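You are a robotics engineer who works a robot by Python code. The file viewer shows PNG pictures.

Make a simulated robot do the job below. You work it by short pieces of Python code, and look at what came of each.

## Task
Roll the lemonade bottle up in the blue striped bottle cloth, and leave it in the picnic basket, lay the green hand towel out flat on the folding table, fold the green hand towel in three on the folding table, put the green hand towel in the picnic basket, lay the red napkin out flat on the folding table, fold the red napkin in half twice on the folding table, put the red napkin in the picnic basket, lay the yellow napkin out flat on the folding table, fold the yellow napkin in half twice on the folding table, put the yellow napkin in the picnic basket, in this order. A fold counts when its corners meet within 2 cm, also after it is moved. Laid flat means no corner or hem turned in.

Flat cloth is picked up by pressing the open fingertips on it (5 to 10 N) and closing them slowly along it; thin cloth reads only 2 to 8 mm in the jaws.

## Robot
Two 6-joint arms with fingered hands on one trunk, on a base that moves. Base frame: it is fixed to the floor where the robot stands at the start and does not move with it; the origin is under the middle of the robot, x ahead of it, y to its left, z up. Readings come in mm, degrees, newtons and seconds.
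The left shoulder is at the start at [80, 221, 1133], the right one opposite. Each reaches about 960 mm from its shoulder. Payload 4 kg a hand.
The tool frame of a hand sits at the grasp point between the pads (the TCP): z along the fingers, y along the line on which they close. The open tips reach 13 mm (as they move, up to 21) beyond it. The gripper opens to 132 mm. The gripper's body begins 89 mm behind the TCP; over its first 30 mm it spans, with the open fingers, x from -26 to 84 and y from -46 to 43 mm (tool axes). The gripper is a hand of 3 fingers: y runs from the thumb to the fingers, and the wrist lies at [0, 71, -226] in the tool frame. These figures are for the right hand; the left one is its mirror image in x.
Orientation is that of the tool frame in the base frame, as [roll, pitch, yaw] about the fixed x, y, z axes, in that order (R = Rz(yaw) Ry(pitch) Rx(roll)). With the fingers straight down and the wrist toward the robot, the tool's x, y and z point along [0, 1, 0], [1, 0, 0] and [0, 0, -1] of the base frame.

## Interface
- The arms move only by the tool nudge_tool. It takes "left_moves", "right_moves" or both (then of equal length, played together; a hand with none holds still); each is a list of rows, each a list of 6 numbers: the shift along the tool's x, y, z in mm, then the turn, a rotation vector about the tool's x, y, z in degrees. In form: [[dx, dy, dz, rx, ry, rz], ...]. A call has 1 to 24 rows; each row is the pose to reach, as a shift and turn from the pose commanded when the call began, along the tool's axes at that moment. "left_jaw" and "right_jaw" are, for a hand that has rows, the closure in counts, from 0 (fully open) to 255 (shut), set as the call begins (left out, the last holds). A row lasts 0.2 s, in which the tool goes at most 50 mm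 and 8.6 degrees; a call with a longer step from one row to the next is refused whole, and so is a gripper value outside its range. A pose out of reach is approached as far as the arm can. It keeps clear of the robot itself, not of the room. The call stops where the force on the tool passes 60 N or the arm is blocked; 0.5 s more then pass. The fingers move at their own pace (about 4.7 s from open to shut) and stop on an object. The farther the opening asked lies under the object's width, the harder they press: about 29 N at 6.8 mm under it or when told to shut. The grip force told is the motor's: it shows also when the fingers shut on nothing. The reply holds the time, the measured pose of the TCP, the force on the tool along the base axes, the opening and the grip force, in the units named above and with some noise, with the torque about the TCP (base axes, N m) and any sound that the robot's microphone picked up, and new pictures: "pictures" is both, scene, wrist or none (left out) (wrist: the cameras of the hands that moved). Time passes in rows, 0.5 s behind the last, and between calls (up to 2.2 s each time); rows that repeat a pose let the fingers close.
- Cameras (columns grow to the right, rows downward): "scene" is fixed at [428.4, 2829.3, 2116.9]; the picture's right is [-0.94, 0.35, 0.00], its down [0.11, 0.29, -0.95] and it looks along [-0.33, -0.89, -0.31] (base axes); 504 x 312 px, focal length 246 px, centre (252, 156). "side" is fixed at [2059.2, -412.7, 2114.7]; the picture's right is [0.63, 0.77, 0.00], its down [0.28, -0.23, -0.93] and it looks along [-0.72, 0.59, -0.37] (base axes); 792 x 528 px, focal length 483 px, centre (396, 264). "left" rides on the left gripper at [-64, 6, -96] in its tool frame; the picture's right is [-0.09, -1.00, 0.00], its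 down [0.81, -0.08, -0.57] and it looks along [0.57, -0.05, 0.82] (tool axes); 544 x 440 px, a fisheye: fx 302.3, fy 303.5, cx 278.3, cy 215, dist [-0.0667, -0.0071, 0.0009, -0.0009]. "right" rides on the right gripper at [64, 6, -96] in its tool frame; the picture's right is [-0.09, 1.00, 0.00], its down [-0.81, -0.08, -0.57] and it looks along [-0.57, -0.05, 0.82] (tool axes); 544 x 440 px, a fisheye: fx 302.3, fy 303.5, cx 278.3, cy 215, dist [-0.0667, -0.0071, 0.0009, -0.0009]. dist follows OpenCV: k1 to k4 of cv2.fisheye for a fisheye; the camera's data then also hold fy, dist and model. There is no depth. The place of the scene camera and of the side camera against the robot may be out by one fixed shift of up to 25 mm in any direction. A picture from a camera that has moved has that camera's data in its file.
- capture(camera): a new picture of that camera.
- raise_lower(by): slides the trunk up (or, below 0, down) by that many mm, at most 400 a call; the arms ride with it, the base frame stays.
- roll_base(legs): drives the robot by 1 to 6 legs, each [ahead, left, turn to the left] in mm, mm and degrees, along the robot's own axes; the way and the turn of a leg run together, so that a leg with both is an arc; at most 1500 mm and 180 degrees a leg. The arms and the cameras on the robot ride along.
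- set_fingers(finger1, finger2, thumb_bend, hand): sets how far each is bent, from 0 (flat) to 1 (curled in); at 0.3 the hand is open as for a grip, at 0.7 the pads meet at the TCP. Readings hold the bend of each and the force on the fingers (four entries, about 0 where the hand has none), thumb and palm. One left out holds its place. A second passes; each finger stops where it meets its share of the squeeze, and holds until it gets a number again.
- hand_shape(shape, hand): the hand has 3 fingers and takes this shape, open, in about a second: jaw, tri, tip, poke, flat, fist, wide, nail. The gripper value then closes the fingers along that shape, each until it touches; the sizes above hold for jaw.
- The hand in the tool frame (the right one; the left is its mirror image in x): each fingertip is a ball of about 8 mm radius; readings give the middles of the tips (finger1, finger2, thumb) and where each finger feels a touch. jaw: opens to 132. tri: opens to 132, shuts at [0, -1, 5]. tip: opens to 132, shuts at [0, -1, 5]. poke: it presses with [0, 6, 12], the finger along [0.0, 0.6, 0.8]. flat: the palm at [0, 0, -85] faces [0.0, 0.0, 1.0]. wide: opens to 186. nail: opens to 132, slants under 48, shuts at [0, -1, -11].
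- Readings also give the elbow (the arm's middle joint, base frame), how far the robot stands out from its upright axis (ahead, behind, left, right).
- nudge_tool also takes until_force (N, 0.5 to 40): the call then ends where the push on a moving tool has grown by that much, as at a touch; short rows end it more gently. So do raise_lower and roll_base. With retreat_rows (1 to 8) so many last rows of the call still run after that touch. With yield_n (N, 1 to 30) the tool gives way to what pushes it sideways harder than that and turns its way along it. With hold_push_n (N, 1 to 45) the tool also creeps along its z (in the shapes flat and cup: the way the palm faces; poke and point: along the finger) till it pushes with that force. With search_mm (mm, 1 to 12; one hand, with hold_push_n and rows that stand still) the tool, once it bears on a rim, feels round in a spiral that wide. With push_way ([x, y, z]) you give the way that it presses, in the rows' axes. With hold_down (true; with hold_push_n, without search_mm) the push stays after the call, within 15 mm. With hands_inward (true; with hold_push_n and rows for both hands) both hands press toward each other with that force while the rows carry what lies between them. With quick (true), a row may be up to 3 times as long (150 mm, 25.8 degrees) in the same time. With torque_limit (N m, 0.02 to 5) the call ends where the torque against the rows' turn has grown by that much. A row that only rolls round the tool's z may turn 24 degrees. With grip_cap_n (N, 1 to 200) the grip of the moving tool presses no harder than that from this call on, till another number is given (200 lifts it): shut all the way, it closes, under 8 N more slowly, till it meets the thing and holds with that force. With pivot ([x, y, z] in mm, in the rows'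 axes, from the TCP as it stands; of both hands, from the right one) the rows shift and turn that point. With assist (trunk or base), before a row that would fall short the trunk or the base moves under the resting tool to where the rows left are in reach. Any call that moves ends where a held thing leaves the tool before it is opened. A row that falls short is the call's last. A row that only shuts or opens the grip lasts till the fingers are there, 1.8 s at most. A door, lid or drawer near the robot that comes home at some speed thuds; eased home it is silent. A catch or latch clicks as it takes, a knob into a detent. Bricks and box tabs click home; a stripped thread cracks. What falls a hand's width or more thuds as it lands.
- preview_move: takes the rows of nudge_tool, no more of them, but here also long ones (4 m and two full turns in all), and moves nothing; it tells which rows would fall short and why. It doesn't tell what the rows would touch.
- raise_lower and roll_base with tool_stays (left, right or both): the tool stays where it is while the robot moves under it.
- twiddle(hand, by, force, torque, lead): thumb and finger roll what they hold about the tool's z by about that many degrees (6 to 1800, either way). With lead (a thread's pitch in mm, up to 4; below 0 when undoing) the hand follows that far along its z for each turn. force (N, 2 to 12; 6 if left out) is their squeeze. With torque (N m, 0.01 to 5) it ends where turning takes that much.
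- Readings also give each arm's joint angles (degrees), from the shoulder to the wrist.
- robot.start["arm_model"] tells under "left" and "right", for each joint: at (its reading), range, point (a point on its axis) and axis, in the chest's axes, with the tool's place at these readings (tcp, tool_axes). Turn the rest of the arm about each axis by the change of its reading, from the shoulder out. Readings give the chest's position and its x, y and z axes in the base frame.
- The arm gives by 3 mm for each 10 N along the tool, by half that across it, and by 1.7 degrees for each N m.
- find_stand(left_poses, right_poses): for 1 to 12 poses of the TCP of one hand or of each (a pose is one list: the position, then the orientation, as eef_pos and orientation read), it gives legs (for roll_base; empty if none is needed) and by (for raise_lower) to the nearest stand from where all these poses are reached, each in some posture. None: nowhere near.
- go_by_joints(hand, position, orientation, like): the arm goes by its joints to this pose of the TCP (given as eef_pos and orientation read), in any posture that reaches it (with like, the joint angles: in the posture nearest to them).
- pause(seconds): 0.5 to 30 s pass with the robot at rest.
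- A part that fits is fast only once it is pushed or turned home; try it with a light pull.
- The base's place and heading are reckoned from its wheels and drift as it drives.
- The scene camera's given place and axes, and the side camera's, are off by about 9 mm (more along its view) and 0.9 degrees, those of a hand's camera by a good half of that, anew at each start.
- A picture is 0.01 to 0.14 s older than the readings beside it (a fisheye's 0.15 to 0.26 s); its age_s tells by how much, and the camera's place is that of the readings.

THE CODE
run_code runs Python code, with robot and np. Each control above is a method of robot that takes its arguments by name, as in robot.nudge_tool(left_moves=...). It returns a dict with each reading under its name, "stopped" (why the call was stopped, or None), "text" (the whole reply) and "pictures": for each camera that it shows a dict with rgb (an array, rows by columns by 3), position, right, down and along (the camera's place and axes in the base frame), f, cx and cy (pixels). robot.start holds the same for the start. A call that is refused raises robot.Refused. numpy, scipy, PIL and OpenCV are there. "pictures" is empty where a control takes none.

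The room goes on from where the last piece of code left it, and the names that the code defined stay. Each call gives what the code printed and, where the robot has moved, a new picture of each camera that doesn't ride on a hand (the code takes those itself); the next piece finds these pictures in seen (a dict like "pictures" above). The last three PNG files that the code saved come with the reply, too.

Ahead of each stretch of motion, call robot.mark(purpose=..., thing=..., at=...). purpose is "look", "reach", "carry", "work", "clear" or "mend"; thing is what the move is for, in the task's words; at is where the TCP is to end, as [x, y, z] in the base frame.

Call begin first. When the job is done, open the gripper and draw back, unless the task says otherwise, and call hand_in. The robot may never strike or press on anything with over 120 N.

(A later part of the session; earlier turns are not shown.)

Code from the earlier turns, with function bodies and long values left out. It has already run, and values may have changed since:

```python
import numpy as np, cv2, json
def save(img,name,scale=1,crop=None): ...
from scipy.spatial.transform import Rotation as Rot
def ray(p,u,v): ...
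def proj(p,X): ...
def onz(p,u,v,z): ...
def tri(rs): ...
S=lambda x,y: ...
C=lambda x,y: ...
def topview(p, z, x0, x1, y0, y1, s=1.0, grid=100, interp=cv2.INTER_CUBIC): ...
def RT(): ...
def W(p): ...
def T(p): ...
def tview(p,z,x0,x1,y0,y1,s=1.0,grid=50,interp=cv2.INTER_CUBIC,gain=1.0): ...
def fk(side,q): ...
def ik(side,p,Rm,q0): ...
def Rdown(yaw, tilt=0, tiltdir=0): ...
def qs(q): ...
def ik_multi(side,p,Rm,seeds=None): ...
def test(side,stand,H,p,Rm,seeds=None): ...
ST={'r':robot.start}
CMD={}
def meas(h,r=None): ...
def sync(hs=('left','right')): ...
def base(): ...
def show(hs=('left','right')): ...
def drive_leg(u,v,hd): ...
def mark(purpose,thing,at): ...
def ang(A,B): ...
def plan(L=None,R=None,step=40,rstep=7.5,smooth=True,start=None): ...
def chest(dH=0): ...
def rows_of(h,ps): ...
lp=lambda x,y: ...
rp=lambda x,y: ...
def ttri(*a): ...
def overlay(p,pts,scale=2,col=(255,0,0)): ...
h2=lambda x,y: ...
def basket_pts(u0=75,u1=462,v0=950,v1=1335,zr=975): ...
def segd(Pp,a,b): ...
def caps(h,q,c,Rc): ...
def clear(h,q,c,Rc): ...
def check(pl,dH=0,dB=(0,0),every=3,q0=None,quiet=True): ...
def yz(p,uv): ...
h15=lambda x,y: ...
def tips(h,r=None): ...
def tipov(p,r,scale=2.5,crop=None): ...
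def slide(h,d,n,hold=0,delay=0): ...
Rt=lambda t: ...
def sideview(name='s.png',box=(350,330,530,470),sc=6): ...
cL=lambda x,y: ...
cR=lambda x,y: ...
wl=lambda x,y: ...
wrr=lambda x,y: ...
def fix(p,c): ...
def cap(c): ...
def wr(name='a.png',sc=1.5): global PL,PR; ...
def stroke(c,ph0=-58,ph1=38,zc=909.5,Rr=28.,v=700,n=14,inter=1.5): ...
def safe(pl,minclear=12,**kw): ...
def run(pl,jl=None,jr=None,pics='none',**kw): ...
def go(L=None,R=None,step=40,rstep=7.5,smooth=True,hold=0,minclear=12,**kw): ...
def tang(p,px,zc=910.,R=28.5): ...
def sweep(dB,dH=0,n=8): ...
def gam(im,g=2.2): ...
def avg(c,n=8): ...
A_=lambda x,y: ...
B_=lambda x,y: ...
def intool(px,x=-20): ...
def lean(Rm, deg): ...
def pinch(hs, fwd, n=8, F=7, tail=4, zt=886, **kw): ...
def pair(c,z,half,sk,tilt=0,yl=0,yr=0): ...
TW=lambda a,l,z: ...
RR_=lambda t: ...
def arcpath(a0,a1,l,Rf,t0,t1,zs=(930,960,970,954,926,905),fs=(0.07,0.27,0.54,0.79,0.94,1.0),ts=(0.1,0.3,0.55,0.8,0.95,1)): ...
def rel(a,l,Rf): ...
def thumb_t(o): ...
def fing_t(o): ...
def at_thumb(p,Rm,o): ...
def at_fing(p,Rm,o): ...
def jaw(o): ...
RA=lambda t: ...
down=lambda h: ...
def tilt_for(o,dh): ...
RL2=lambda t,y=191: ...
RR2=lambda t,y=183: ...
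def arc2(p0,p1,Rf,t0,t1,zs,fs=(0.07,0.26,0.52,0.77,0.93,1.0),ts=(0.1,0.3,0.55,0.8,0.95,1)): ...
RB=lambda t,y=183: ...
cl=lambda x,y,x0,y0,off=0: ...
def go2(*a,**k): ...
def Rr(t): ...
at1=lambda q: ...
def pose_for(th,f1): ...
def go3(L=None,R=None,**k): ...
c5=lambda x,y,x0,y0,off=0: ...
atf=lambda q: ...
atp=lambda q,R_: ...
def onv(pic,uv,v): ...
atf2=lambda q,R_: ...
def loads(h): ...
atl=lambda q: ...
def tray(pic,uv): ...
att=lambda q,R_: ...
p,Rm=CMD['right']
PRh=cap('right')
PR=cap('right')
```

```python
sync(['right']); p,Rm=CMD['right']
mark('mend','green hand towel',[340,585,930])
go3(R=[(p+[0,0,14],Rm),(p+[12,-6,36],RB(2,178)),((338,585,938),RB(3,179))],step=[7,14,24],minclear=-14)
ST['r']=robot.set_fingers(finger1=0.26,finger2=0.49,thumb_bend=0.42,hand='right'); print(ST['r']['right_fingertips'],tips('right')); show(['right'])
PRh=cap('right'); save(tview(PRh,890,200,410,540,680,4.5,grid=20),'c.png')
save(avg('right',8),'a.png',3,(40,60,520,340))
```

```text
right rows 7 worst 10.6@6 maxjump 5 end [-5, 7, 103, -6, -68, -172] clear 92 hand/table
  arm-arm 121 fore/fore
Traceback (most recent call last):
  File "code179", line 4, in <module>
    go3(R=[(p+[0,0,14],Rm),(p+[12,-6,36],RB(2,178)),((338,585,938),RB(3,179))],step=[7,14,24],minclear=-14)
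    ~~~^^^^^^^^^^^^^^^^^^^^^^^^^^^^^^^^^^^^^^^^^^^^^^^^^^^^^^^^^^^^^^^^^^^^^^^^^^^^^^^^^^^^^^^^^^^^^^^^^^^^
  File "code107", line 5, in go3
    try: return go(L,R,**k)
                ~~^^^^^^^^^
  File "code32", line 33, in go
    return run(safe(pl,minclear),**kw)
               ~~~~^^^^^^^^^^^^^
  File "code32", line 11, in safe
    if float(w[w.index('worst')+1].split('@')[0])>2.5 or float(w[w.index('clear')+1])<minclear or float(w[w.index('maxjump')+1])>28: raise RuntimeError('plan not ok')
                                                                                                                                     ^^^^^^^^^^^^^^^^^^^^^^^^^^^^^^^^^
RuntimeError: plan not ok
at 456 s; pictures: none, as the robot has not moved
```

```python
go3(R=[(p+[0,0,14],Rm),(p+[12,-6,36],RB(2,177)),((334,582,938),RB(3,174))],step=[7,14,24],minclear=-14)
ST['r']=robot.set_fingers(finger1=0.26,finger2=0.49,thumb_bend=0.42,hand='right'); print(ST['r']['right_fingertips'],tips('right')); show(['right'])
PRh=cap('right'); save(tview(PRh,890,200,410,540,680,4.5,grid=20),'c.png')
save(avg('right',8),'a.png',3,(40,60,520,340))
```

```text
right rows 7 worst 0.0@0 maxjump 5 end [-4, 7, 104, -8, -69, -169] clear 92 hand/table
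  arm-arm 121 fore/fore
STOPPED stopped in row 5 (right hand): the held thing left the tool; the commanded pose is now the measured one
left p [349.7 770.1 963.3] z [-0.07, -0.47, -0.88] yaw -98 F [-0.6  1.1  0.3] open 38.0 grip 0.0 ff [0.0, 0.0, 0.0, 0.0, 0.0, 0.1] q [-20, 28, 79, -12, -110, -83]
right p [271.1 613.5 933.8] z [0.03, -0.0, -1.0] yaw 177 F [-0.5 -0.5 -0.8] open 63.6 grip 0.1 ff [0.0, 0.1, 0.1, 0.1, 0.0, 0.0] q [-10, -2, 114, -9, -71, -167]
  >> ["right joints allow a turn about the tool's z of: [80.0, 0.0]", 'stops so far: 1', 'stopped in row 5 (right hand): the held thing left the tool; the commanded pose is now the measured one']
right rows 3 worst 0.0@0 maxjump 3 end [-4, 7, 104, -8, -69, -169] clear 120 elbow/table
  arm-arm 123 fore/fore
[[12.4, 72.9, 5.0], [-12.6, 43.6, 4.6], [0.2, -56.9, 4.1]] [[260.3 577.2 929.2]
 [292.  599.  931.1]
 [390.4 575.8 936.9]]
right p [333.7 582.  938. ] z [0.05, -0.01, -1.0] yaw 174 F [-0.6 -0.1 -0.3] open 114.1 grip 0.1 ff [0.0, 0.1, 0.0, 0.1, 0.1, 0.0] q [-4, 6, 105, -8, -69, -169]
  >> ['stops so far: 1']
at 460 s; pictures: scene, side, c.png, a.png
```

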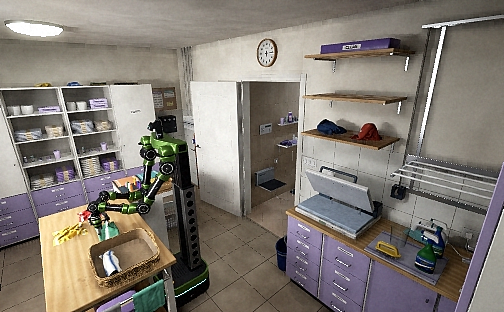

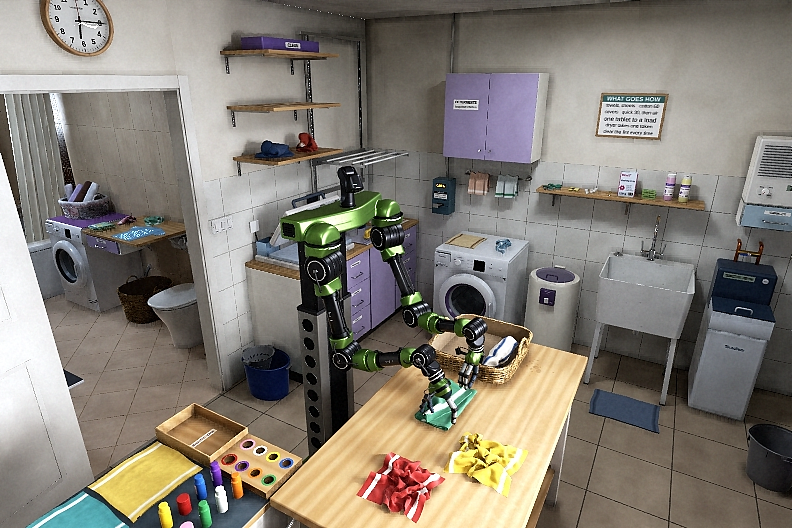

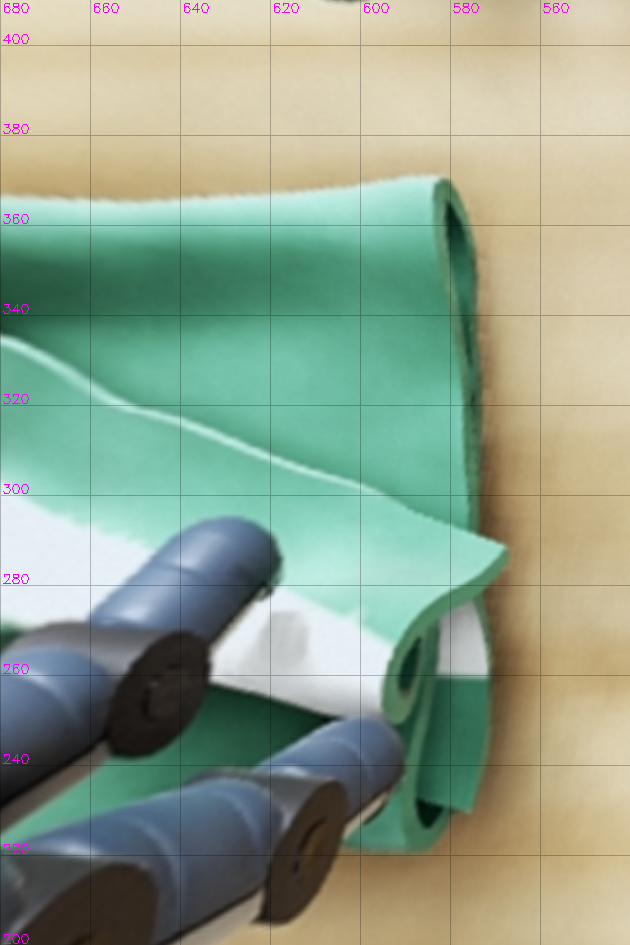

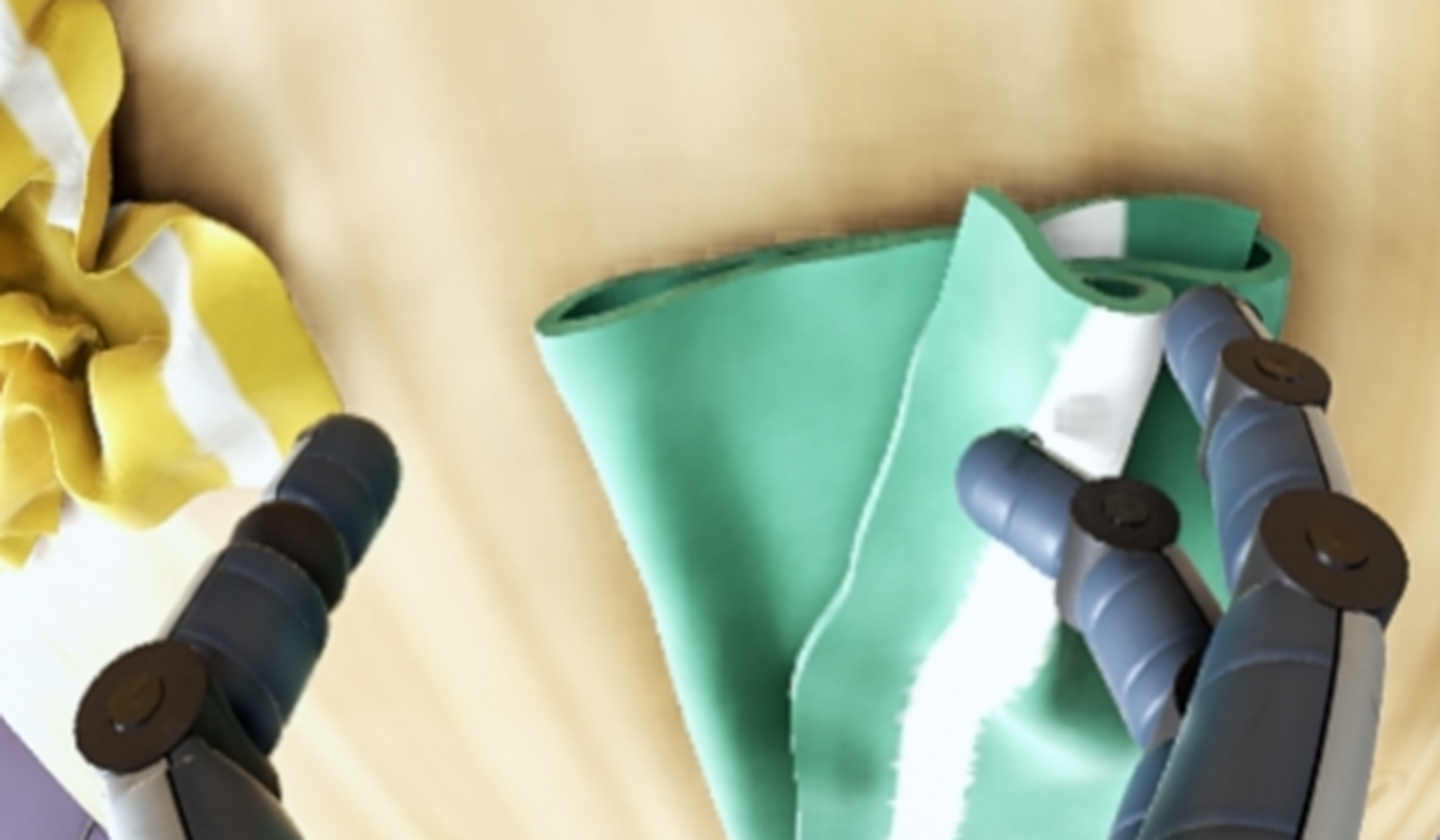

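```python
tl=np.array(ST['r']['right_fingertips']); f1t=tl[0]
def Rr(yaw,roll,t=0):  # roll>0: tool points toward its -x side (+v at yaw 180), finger2 higher
    return Rdown(yaw,t,yaw-180)@Rot.from_euler('y',-roll,degrees=True).as_matrix()
R_=Rr(180,15); print(R_[:,2], (R_@(tl[1]-tl[0])))
for dv in (0,-80,-150):
  for yw in (168,176,186):
    R_=Rr(yw,15); p_=np.array([255,572,892])-R_@f1t
    print(dv,yw,test('right',(base()[0],base()[1]+dv),1440,p_,R_))
  print('left',test('left',(base()[0],base()[1]+dv),1440,*CMD['left']))
print(base(),chest()[0])
```

```text
[ 0.   0.3 -1. ] [29.3 24.   6.9]
0 168 [4, 5, 99, 7, -63, -168] e=0 elbow=[ -93.  551. 1070.]
0 176 [3, 6, 99, 10, -64, -172] e=15 elbow=[ -87.  553. 1071.]
0 186 [5, 7, 96, 21, -66, 172] e=5 elbow=[ -78.  549. 1073.]
left [-20, 29, 79, -12, -110, -82] e=0 elbow=[  38.  926. 1130.]
-80 168 [-7, 5, 99, -1, -62, -156] e=0 elbow=[ -91.  485. 1071.]
-80 176 [-7, 6, 98, 5, -62, -165] e=0 elbow=[ -85.  486. 1072.]
-80 186 [-8, 7, 97, 10, -63, -172] e=12 elbow=[ -78.  488. 1074.]
left [-11, 25, 84, -13, -110, -91] e=0 elbow=[  28.  880. 1118.]
-150 168 [-16, 7, 96, -8, -62, -145] e=0 elbow=[ -81.  430. 1074.]
-150 176 [-16, 8, 95, -2, -61, -154] e=0 elbow=[ -75.  432. 1075.]
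-150 186 [-16, 10, 93, 6, -61, -166] e=0 elbow=[ -67.  433. 1077.]
left [-4, 24, 86, -13, -109, -98] e=0 elbow=[  23.  836. 1113.]
(np.float64(-241.6674532848511), np.float64(777.0111273481315), np.float64(0.1999999999999993)) [-239.5  776.1 1440.7]
at 460 s; pictures: none, as the robot has not moved
```

```python
bu,bv,bh=base()
mark('mend','green hand towel',CMD['right'][0])
ST['r']=robot.roll_base(legs=[drive_leg(bu,bv-150,0)],tool_stays='both'); sync(); show(); print(base())
PRh=cap('right'); save(tview(PRh,890,200,410,540,680,4.5,grid=20),'c.png')
```

```text
left p [350.3 771.5 963. ] z [-0.07, -0.47, -0.88] yaw -98 F [-0.8  0.4  0.1] open 38.0 grip 0.1 ff [0.0, 0.0, 0.0, 0.0, 0.1, 0.1] q [-4, 24, 87, -12, -109, -99]
right p [334.6 583.  938.3] z [0.05, -0.01, -1.0] yaw 174 F [-0.4 -0.5 -0.4] open 119.4 grip 0.1 ff [0.1, 0.1, 0.0, 0.1, 0.0, 0.1] q [-24, 12, 98, -22, -72, -150]
  >> ['stops so far: 1']
(np.float64(-244.5690657925434), np.float64(625.7610343073165), np.float64(0.5))
at 463 s; pictures: scene, side, c.png
```

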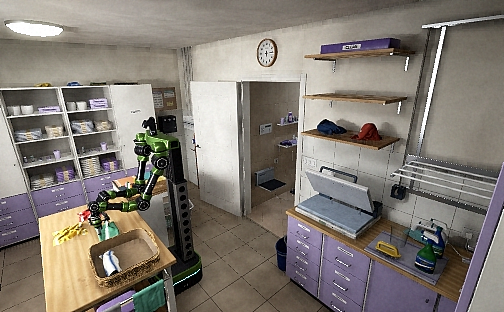

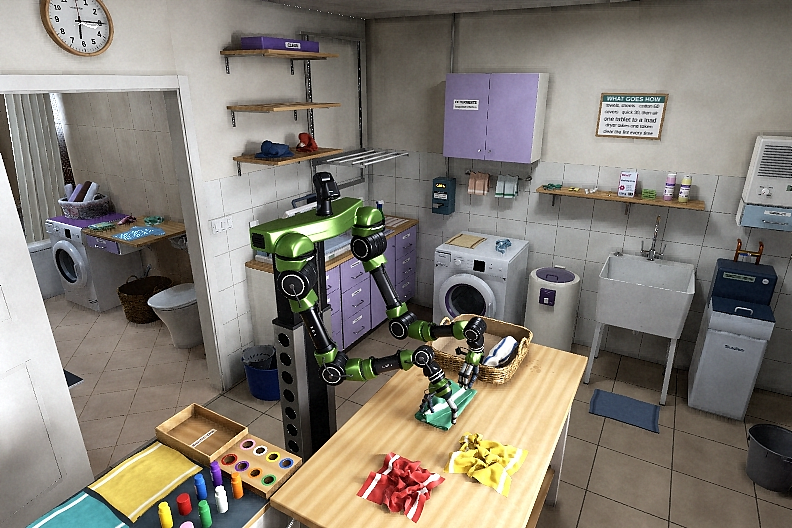

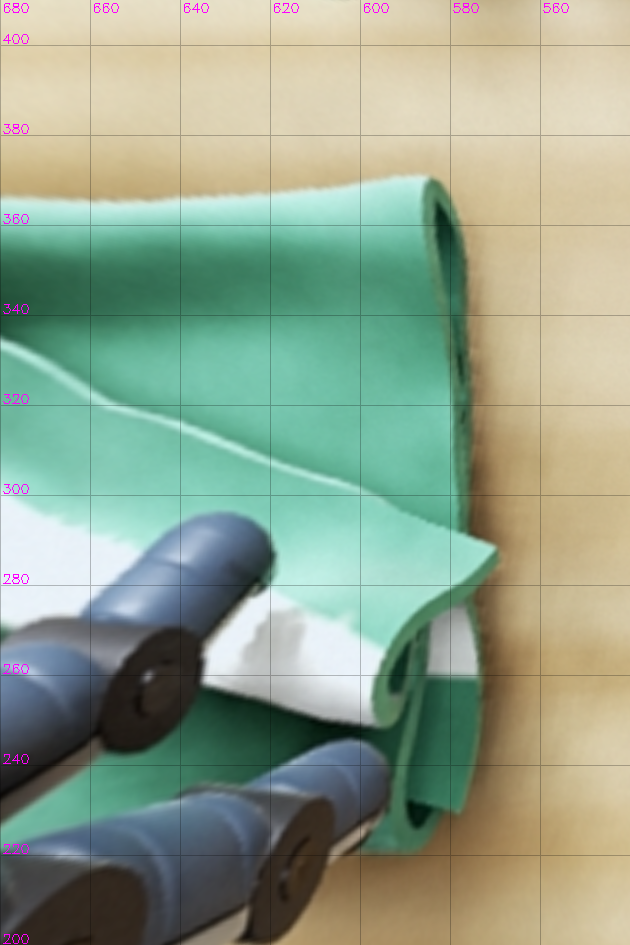

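```python
ST['r']=robot.set_fingers(finger1=0.26,finger2=0.38,thumb_bend=0.42,hand='right'); tl=np.array(ST['r']['right_fingertips']); print(tl); f1t=tl[0].copy()
at1=lambda q,R_:(np.array(q,float)-R_@f1t,R_)
mark('mend','green hand towel',at1((258,574.5,892),Rr(185,21))[0])
go3(R=[at1((258,574,918),Rr(185,21)),at1((258,574.5,906),Rr(185,21))],step=[10,6],minclear=-14); print(tips('right'))
save(avg('right',8),'a.png',3,(40,60,520,340))
save(avg('left',8),'b.png',8,(70,10,210,140))
PR=cap('right'); save(tview(PR,887,200,410,540,680,4.5,grid=20),'c.png')
```

```text
[[ 12.6  77.7   4.7]
 [-11.9  60.9   6.4]
 [  0.2 -56.9   4.1]]
right rows 6 worst 0.0@4 maxjump 9 end [-13, 10, 95, 12, -62, -166] clear 88 cam/table
  arm-arm 134 fore/fore
[[257.6 573.5 908.3]
 [272.5 598.6 913.7]
 [390.9 597.2 911.5]]
at 466 s; pictures: scene, side, a.png, b.png, c.png
```

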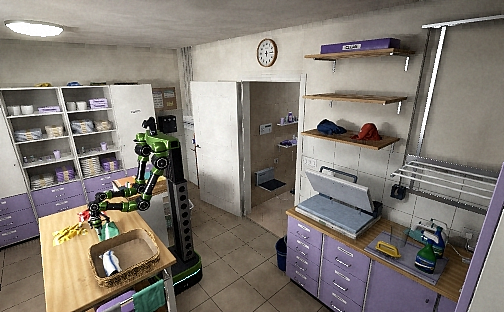

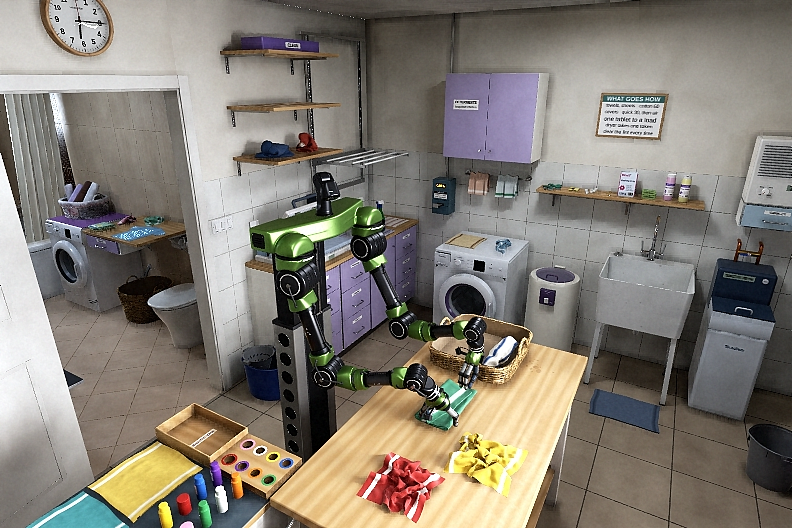

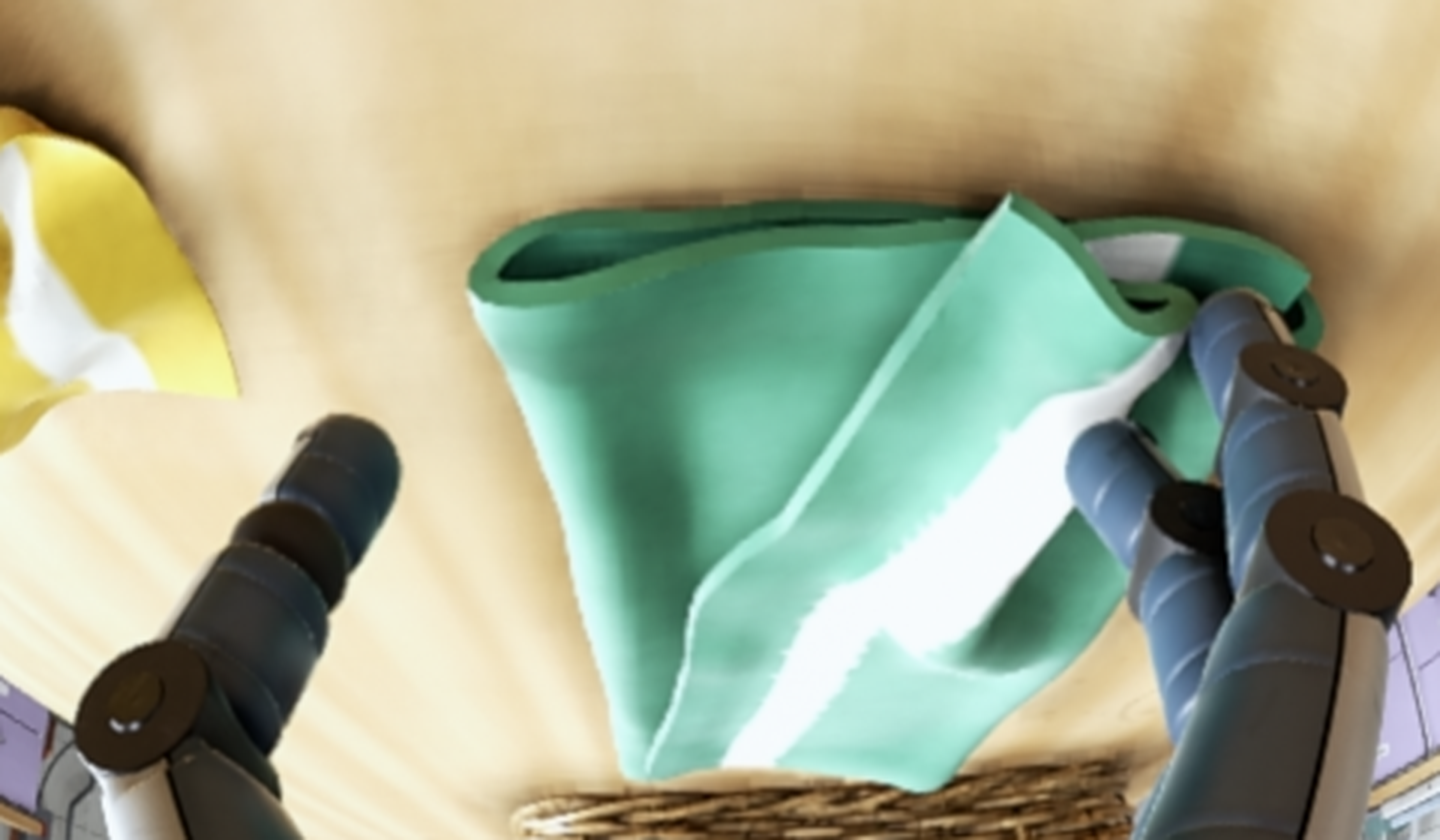

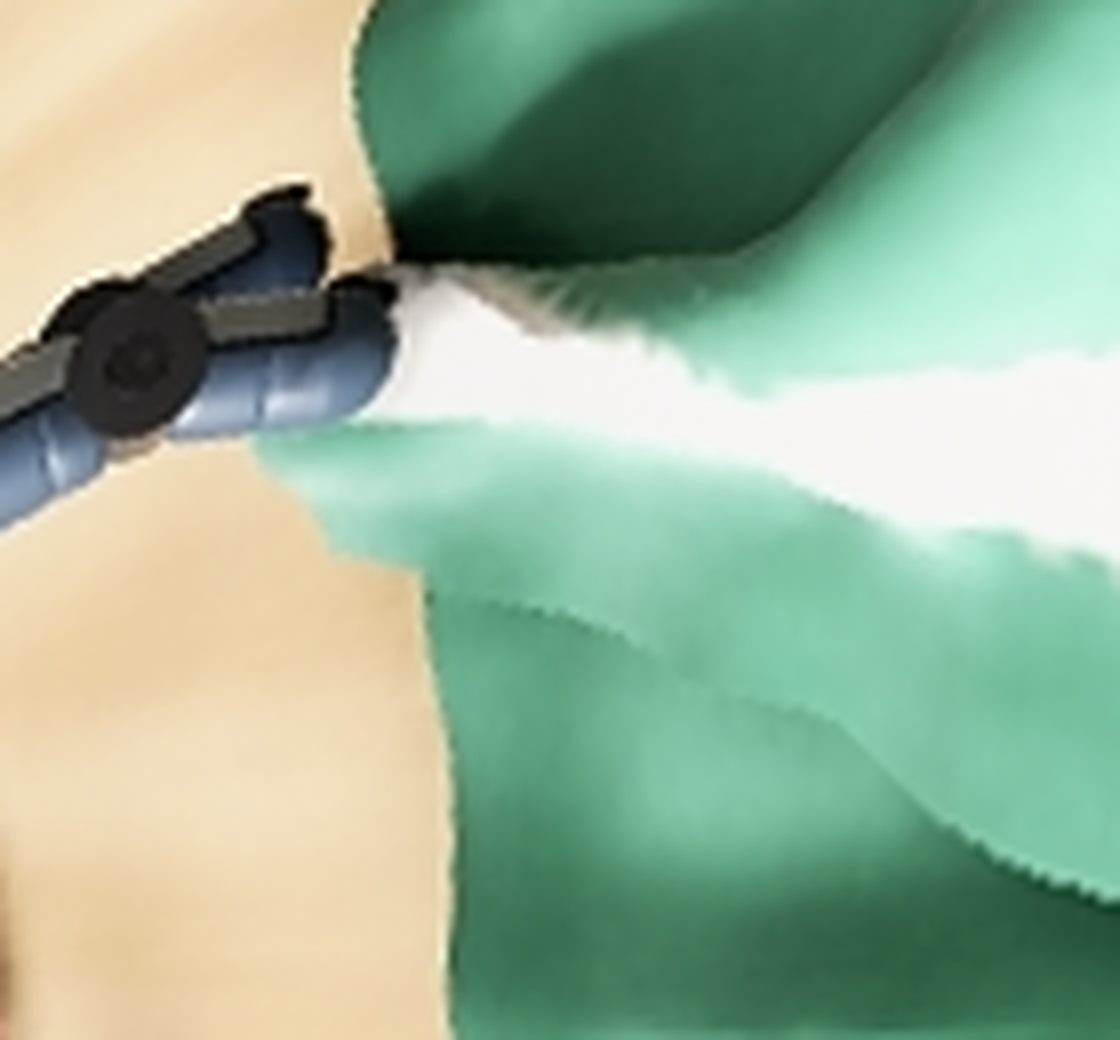

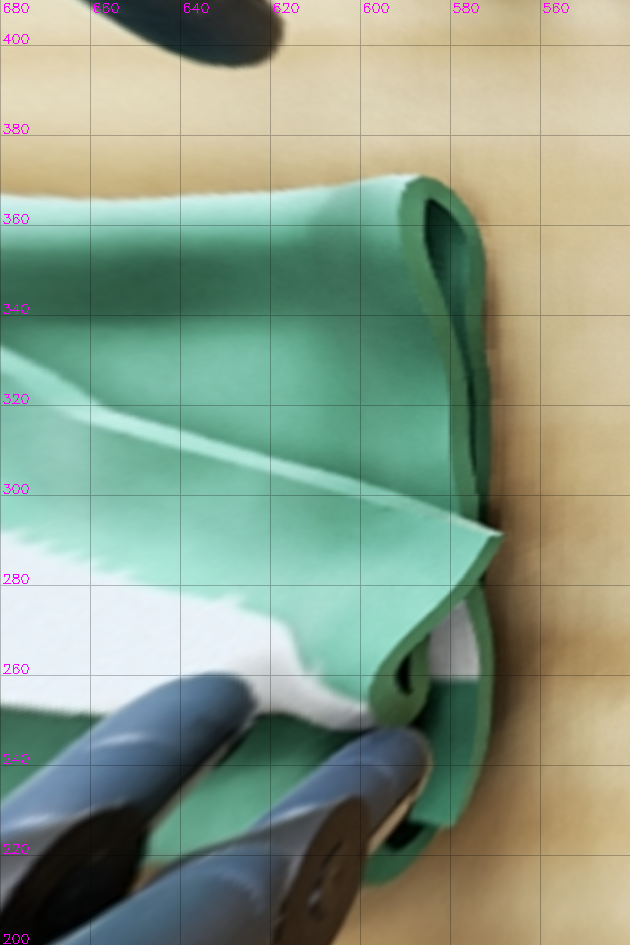

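```python
go3(R=[at1((258,575,890.5),Rr(185,25))],step=3.5,minclear=-14,hold=1); show(['right']); print(tips('right'),ST['r']['right_fingertips'])
save(avg('right',8),'a.png',3,(40,60,520,340))
save(avg('left',8),'b.png',8,(70,10,210,140))
```

```text
right rows 6 worst 0.0@4 maxjump 1 end [-11, 9, 92, 18, -58, -168] clear 66 cam/table
  arm-arm 185 hand/hand
right p [334.8 590.1 901.7] z [-0.04, 0.42, -0.9] yaw -175 F [ 0.6 -0.   3. ] open 120.1 grip 0.0 ff [0.1, 0.0, 0.1, 0.0, 0.1, 0.1] q [-10, 9, 92, 18, -59, -168]
  >> ["right joints allow a turn about the tool's z of: [110.0, 0.0]", 'stops so far: 1']
[[257.1 573.7 894.3]
 [272.2 597.6 902.3]
 [391.4 596.8 897.7]] [[11.7, 78.9, 2.9], [-12.0, 61.7, 5.2], [0.2, -56.9, 4.1]]
at 468 s; pictures: scene, side, a.png, b.png
```

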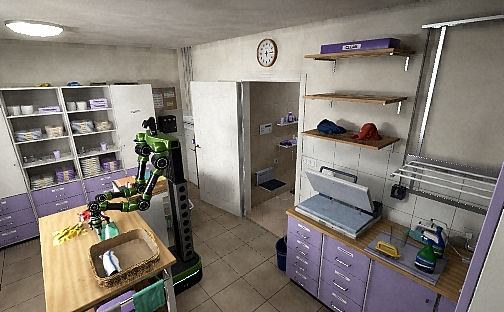

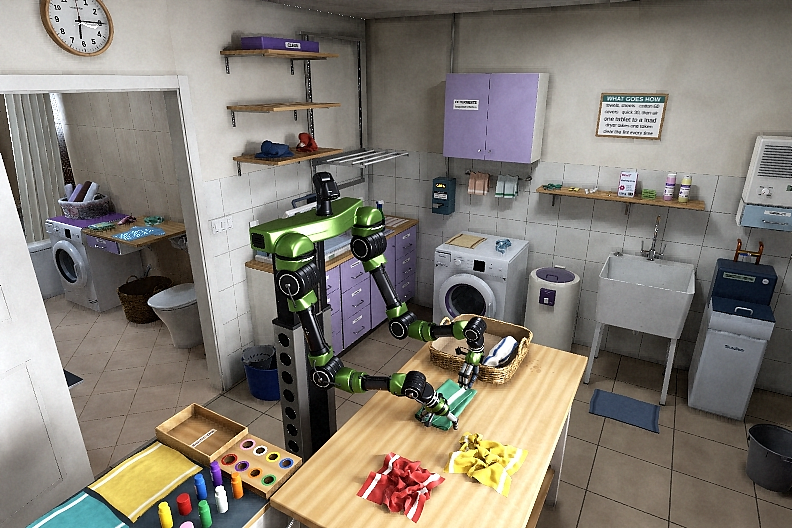

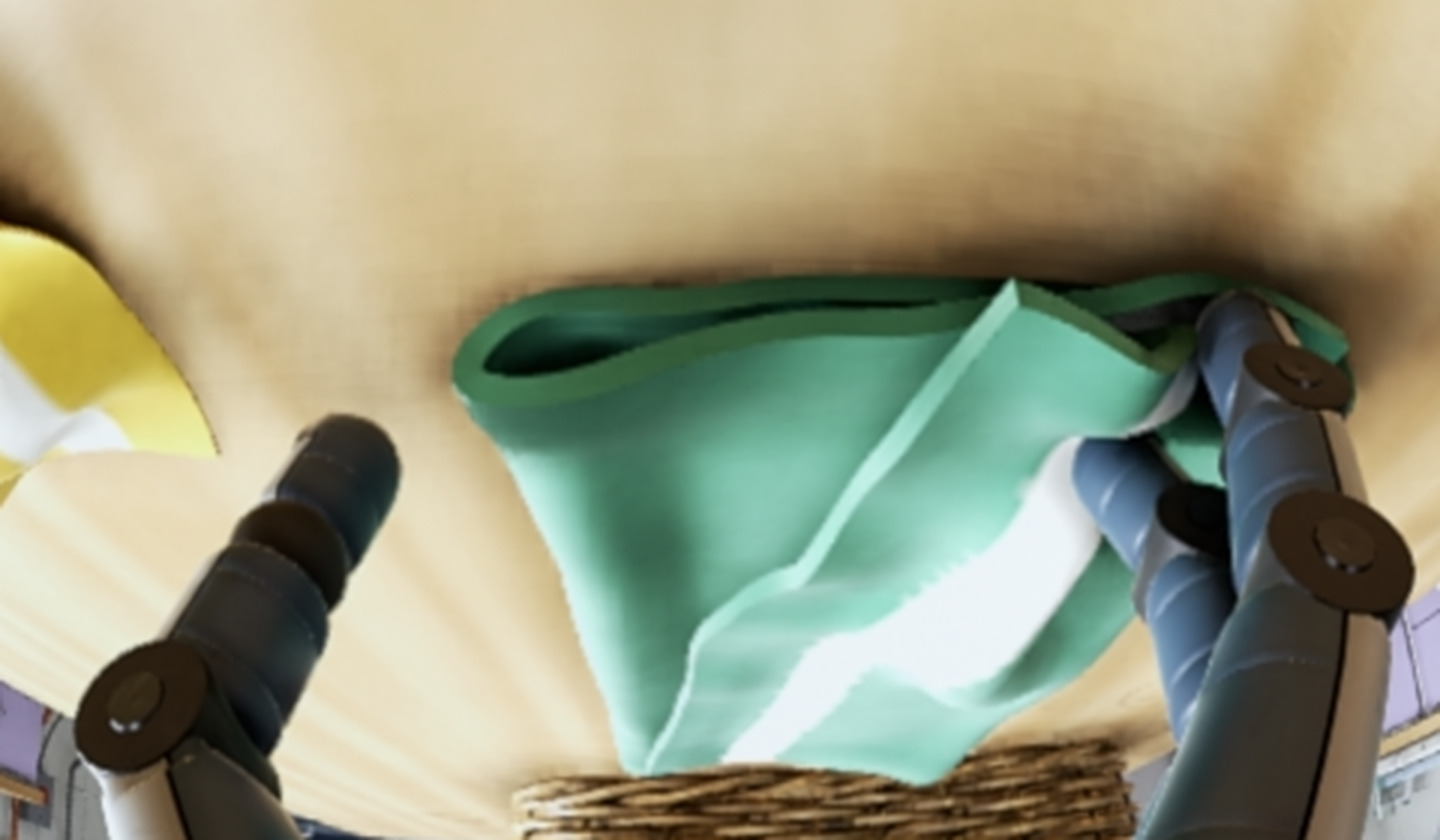

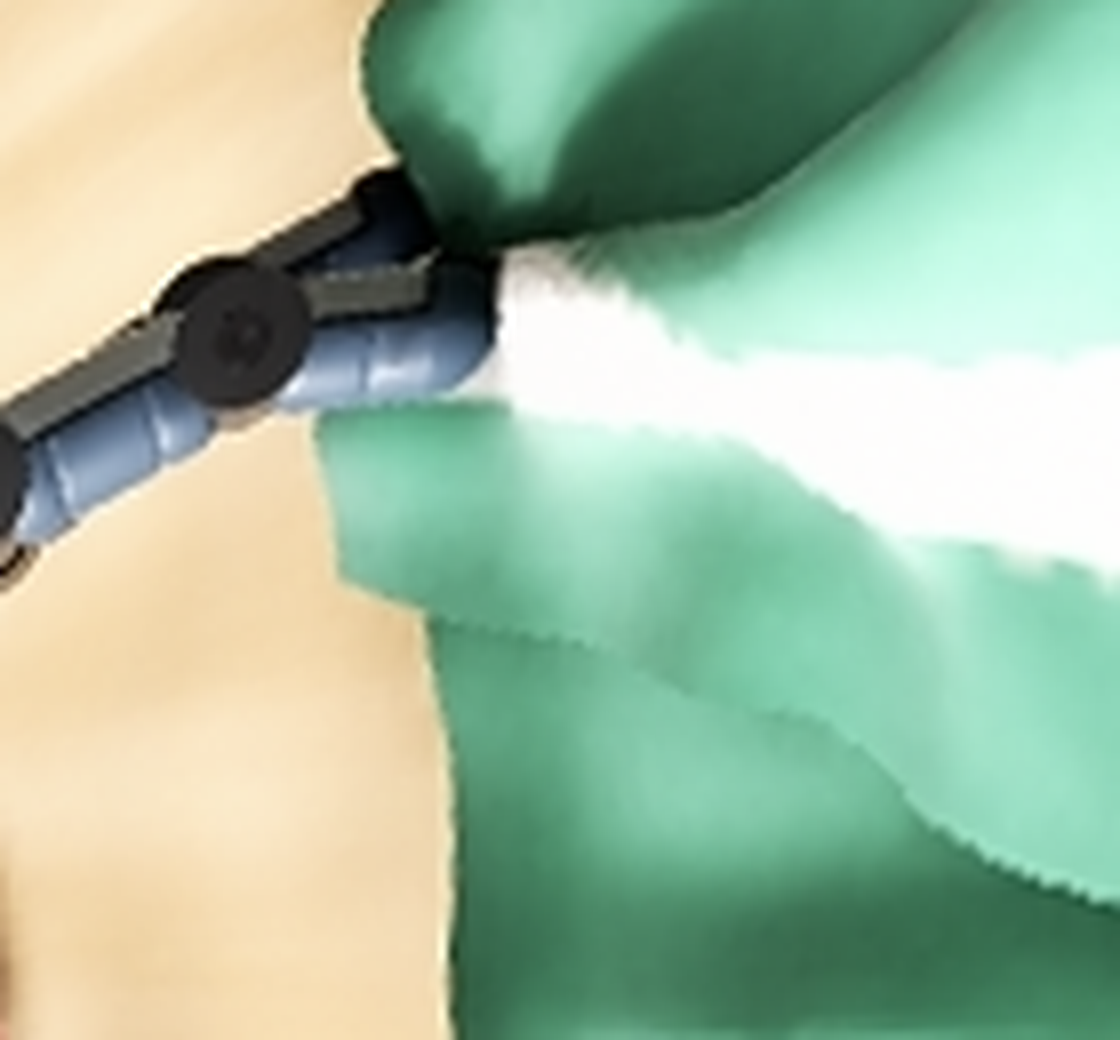

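```python
go3(R=[at1((258,575.5,887.5),Rr(185,24))],step=3.5,minclear=-14); show(['right']); print(tips('right'))
ST['r']=robot.set_fingers(finger1=0.26,finger2=0.55,thumb_bend=0.42,hand='right'); show(['right']); print(tips('right'))
save(avg('right',8),'a.png',3,(40,60,520,340))
save(avg('left',8),'b.png',8,(70,10,210,140))
PR=cap('right'); save(tview(PR,890,200,410,540,680,4.5,grid=20),'c.png')
```

```text
right rows 1 worst 0.0@0 maxjump 2 end [-11, 9, 91, 16, -58, -168] clear 64 cam/table
  arm-arm 192 hand/hand
right p [334.8 590.8 899.5] z [-0.04, 0.41, -0.91] yaw -175 F [ 1.  -1.6  6.1] open 120.5 grip 0.0 ff [0.0, 0.0, 0.0, 0.1, 0.1, 0.1] q [-11, 9, 92, 17, -59, -168]
  >> ["right joints allow a turn about the tool's z of: [110.0, 0.0]", 'stops so far: 1']
[[257.  574.3 892.4]
 [272.2 598.3 900. ]
 [391.3 597.4 895.4]]
right p [334.2 591.4 898.8] z [-0.04, 0.41, -0.91] yaw -175 F [-1.3 -1.   5.9] open 119.9 grip 0.0 ff [0.0, 0.0, 0.0, 0.1, 0.0, 0.0] q [-11, 9, 92, 17, -59, -168]
  >> ['stops so far: 1']
[[256.4 574.9 891.8]
 [294.8 601.4 899.7]
 [390.7 598.1 894.6]]
at 469 s; pictures: scene, side, a.png, b.png, c.png
```

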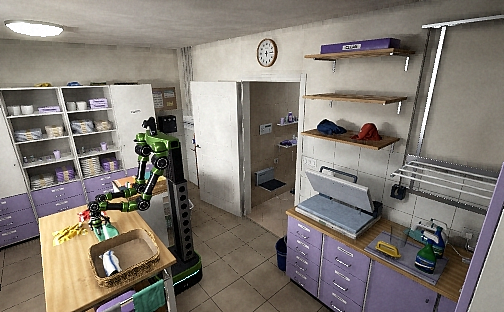

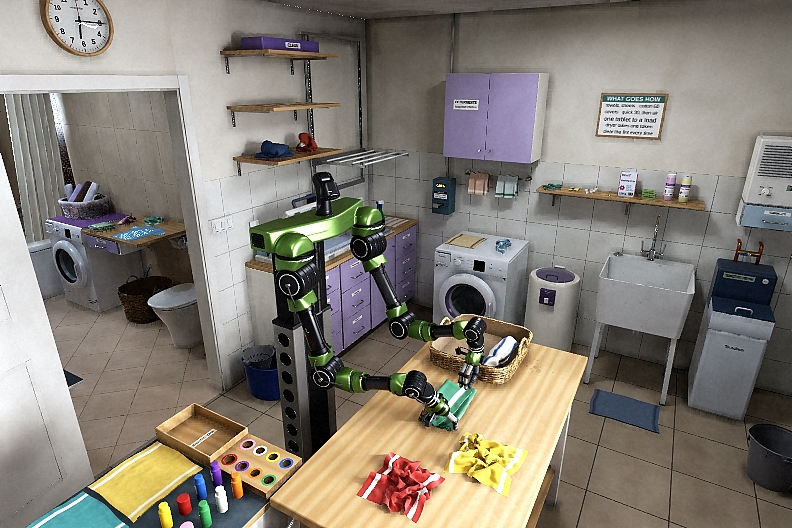

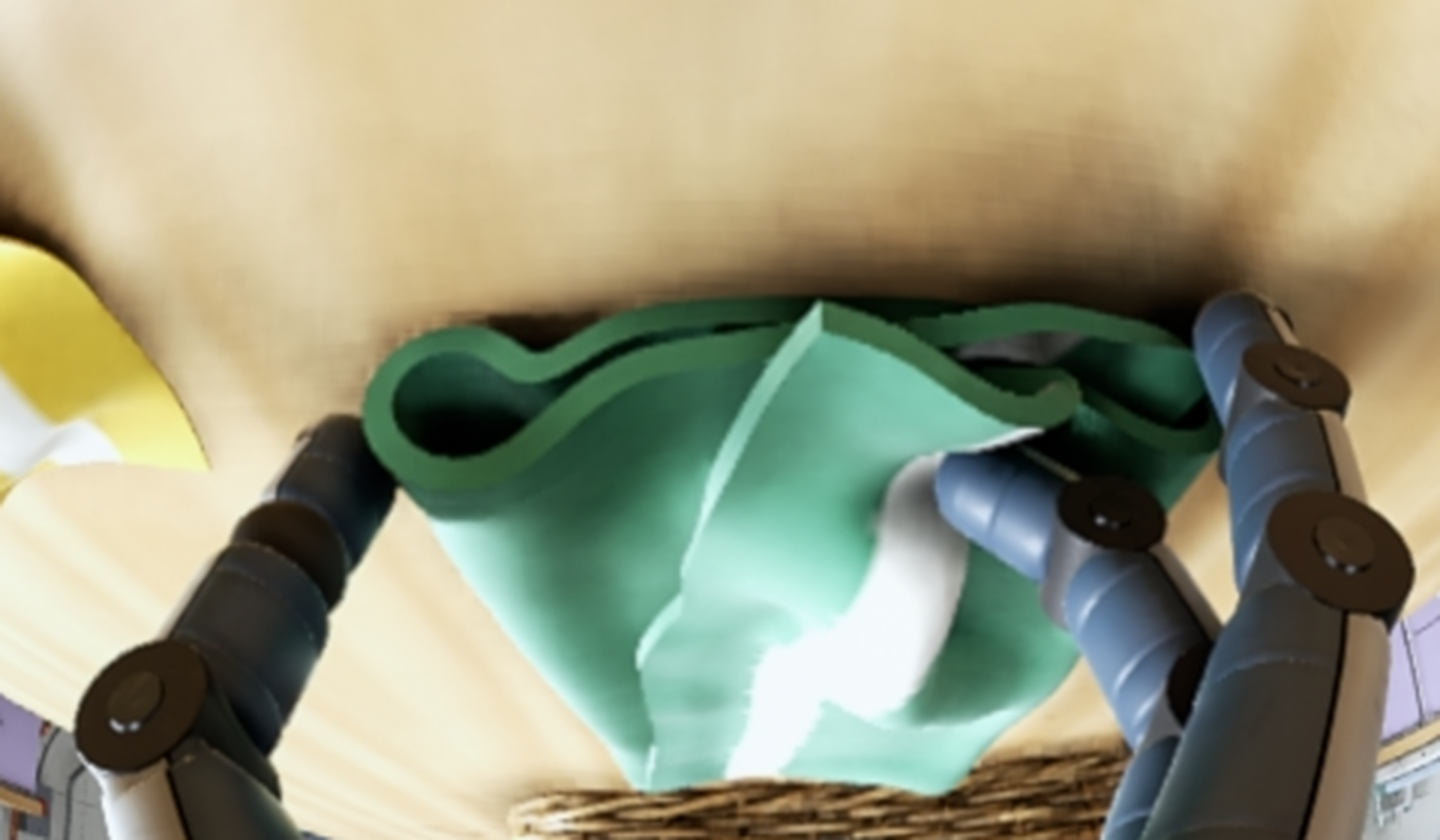

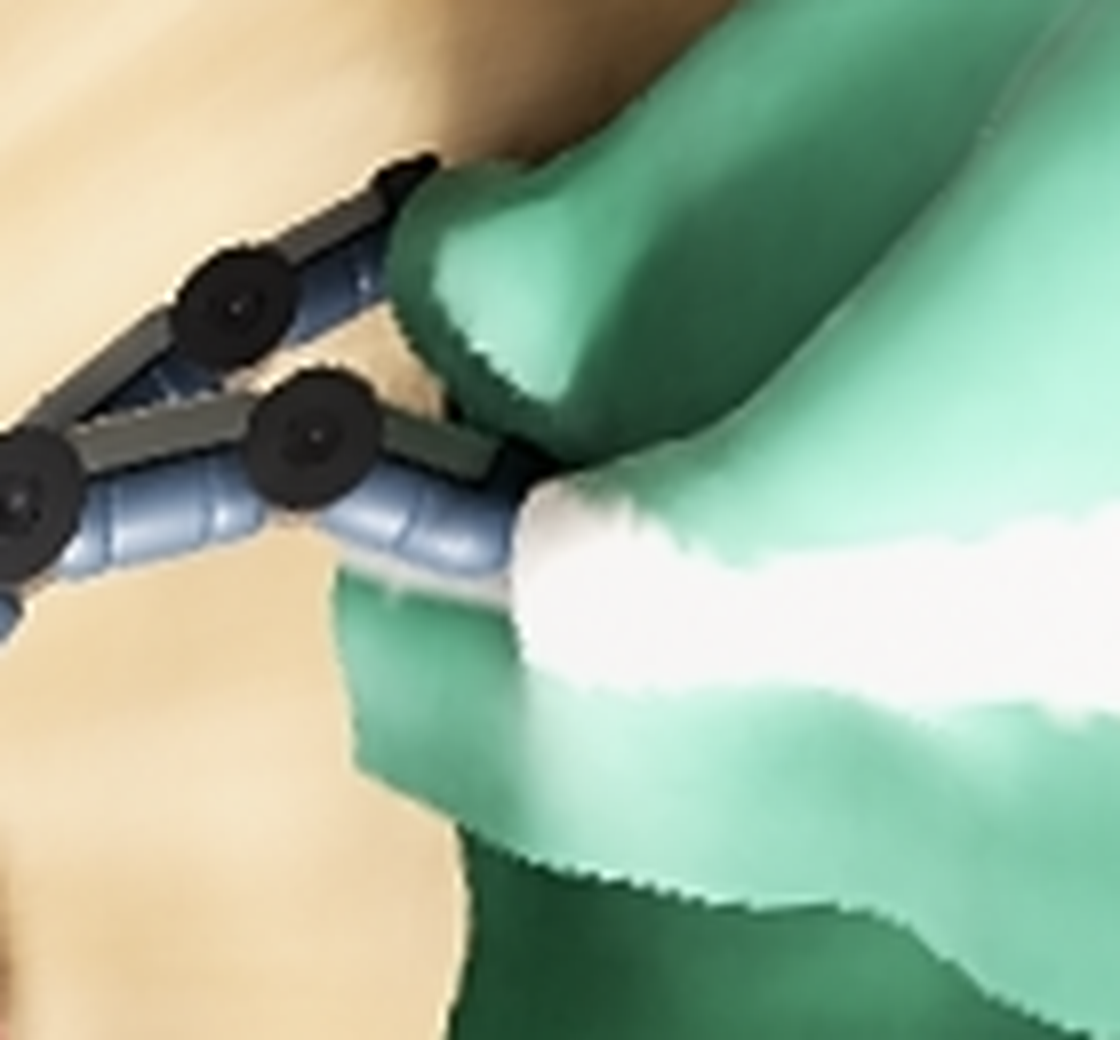

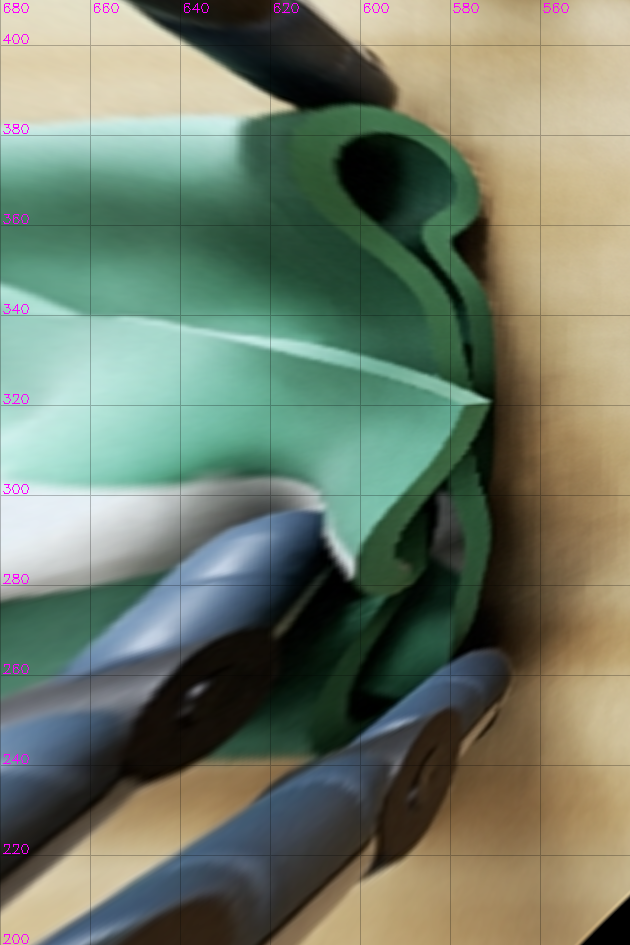

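```python
sync(['right']); p,Rm=CMD['right']
mark('mend','green hand towel',[325,612,945])
go3(R=[(p+[1,0,16],Rm),(p+[2,6,40],Rr(184,16)),((325,612,948),RB(0,183))],step=[6,14,20],minclear=-14)
ST['r']=robot.set_fingers(finger1=0.42,finger2=0.42,thumb_bend=0.68,hand='right'); print(ST['r']['right_fingertips'])
PRh=cap('right'); save(tview(PRh,893,210,420,540,720,4,grid=20),'c.png')
save(avg('right',8),'a.png',4,(80,20,460,260))
save(avg('left',8),'b.png',8,(70,30,210,170))
```

```text
right rows 7 worst 0.0@4 maxjump 9 end [-26, 14, 97, -15, -74, -158] clear 69 cam/table
  arm-arm 94 fore/fore
STOPPED stopped in row 6 (right hand): the held thing left the tool; the commanded pose is now the measured one
left p [350.4 771.2 963.1] z [-0.07, -0.47, -0.88] yaw -98 F [-0.9  0.2  0.4] open 38.0 grip 0.1 ff [0.0, 0.0, 0.0, 0.1, 0.1, 0.1] q [-4, 24, 87, -12, -109, -99]
right p [333.8 602.1 941.3] z [-0.01, 0.18, -0.98] yaw -177 F [-0.3 -1.1 -0.5] open 119.9 grip 0.0 ff [0.0, 0.0, 0.0, 0.1, 0.1, 0.0] q [-20, 12, 98, -3, -69, -160]
  >> ["right joints allow a turn about the tool's z of: [90.0, -10.0]", 'stops so far: 1', 'stopped in row 6 (right hand): the held thing left the tool; the commanded pose is now the measured one']
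right rows 2 worst 0.0@0 maxjump 6 end [-26, 14, 97, -15, -74, -158] clear 121 elbow/table
  arm-arm 95 fore/fore
[[11.7, 54.4, 5.5], [-12.3, 53.7, 5.4], [-0.1, -12.2, 3.9]]
at 473 s; pictures: scene, side, c.png, a.png, b.png
```

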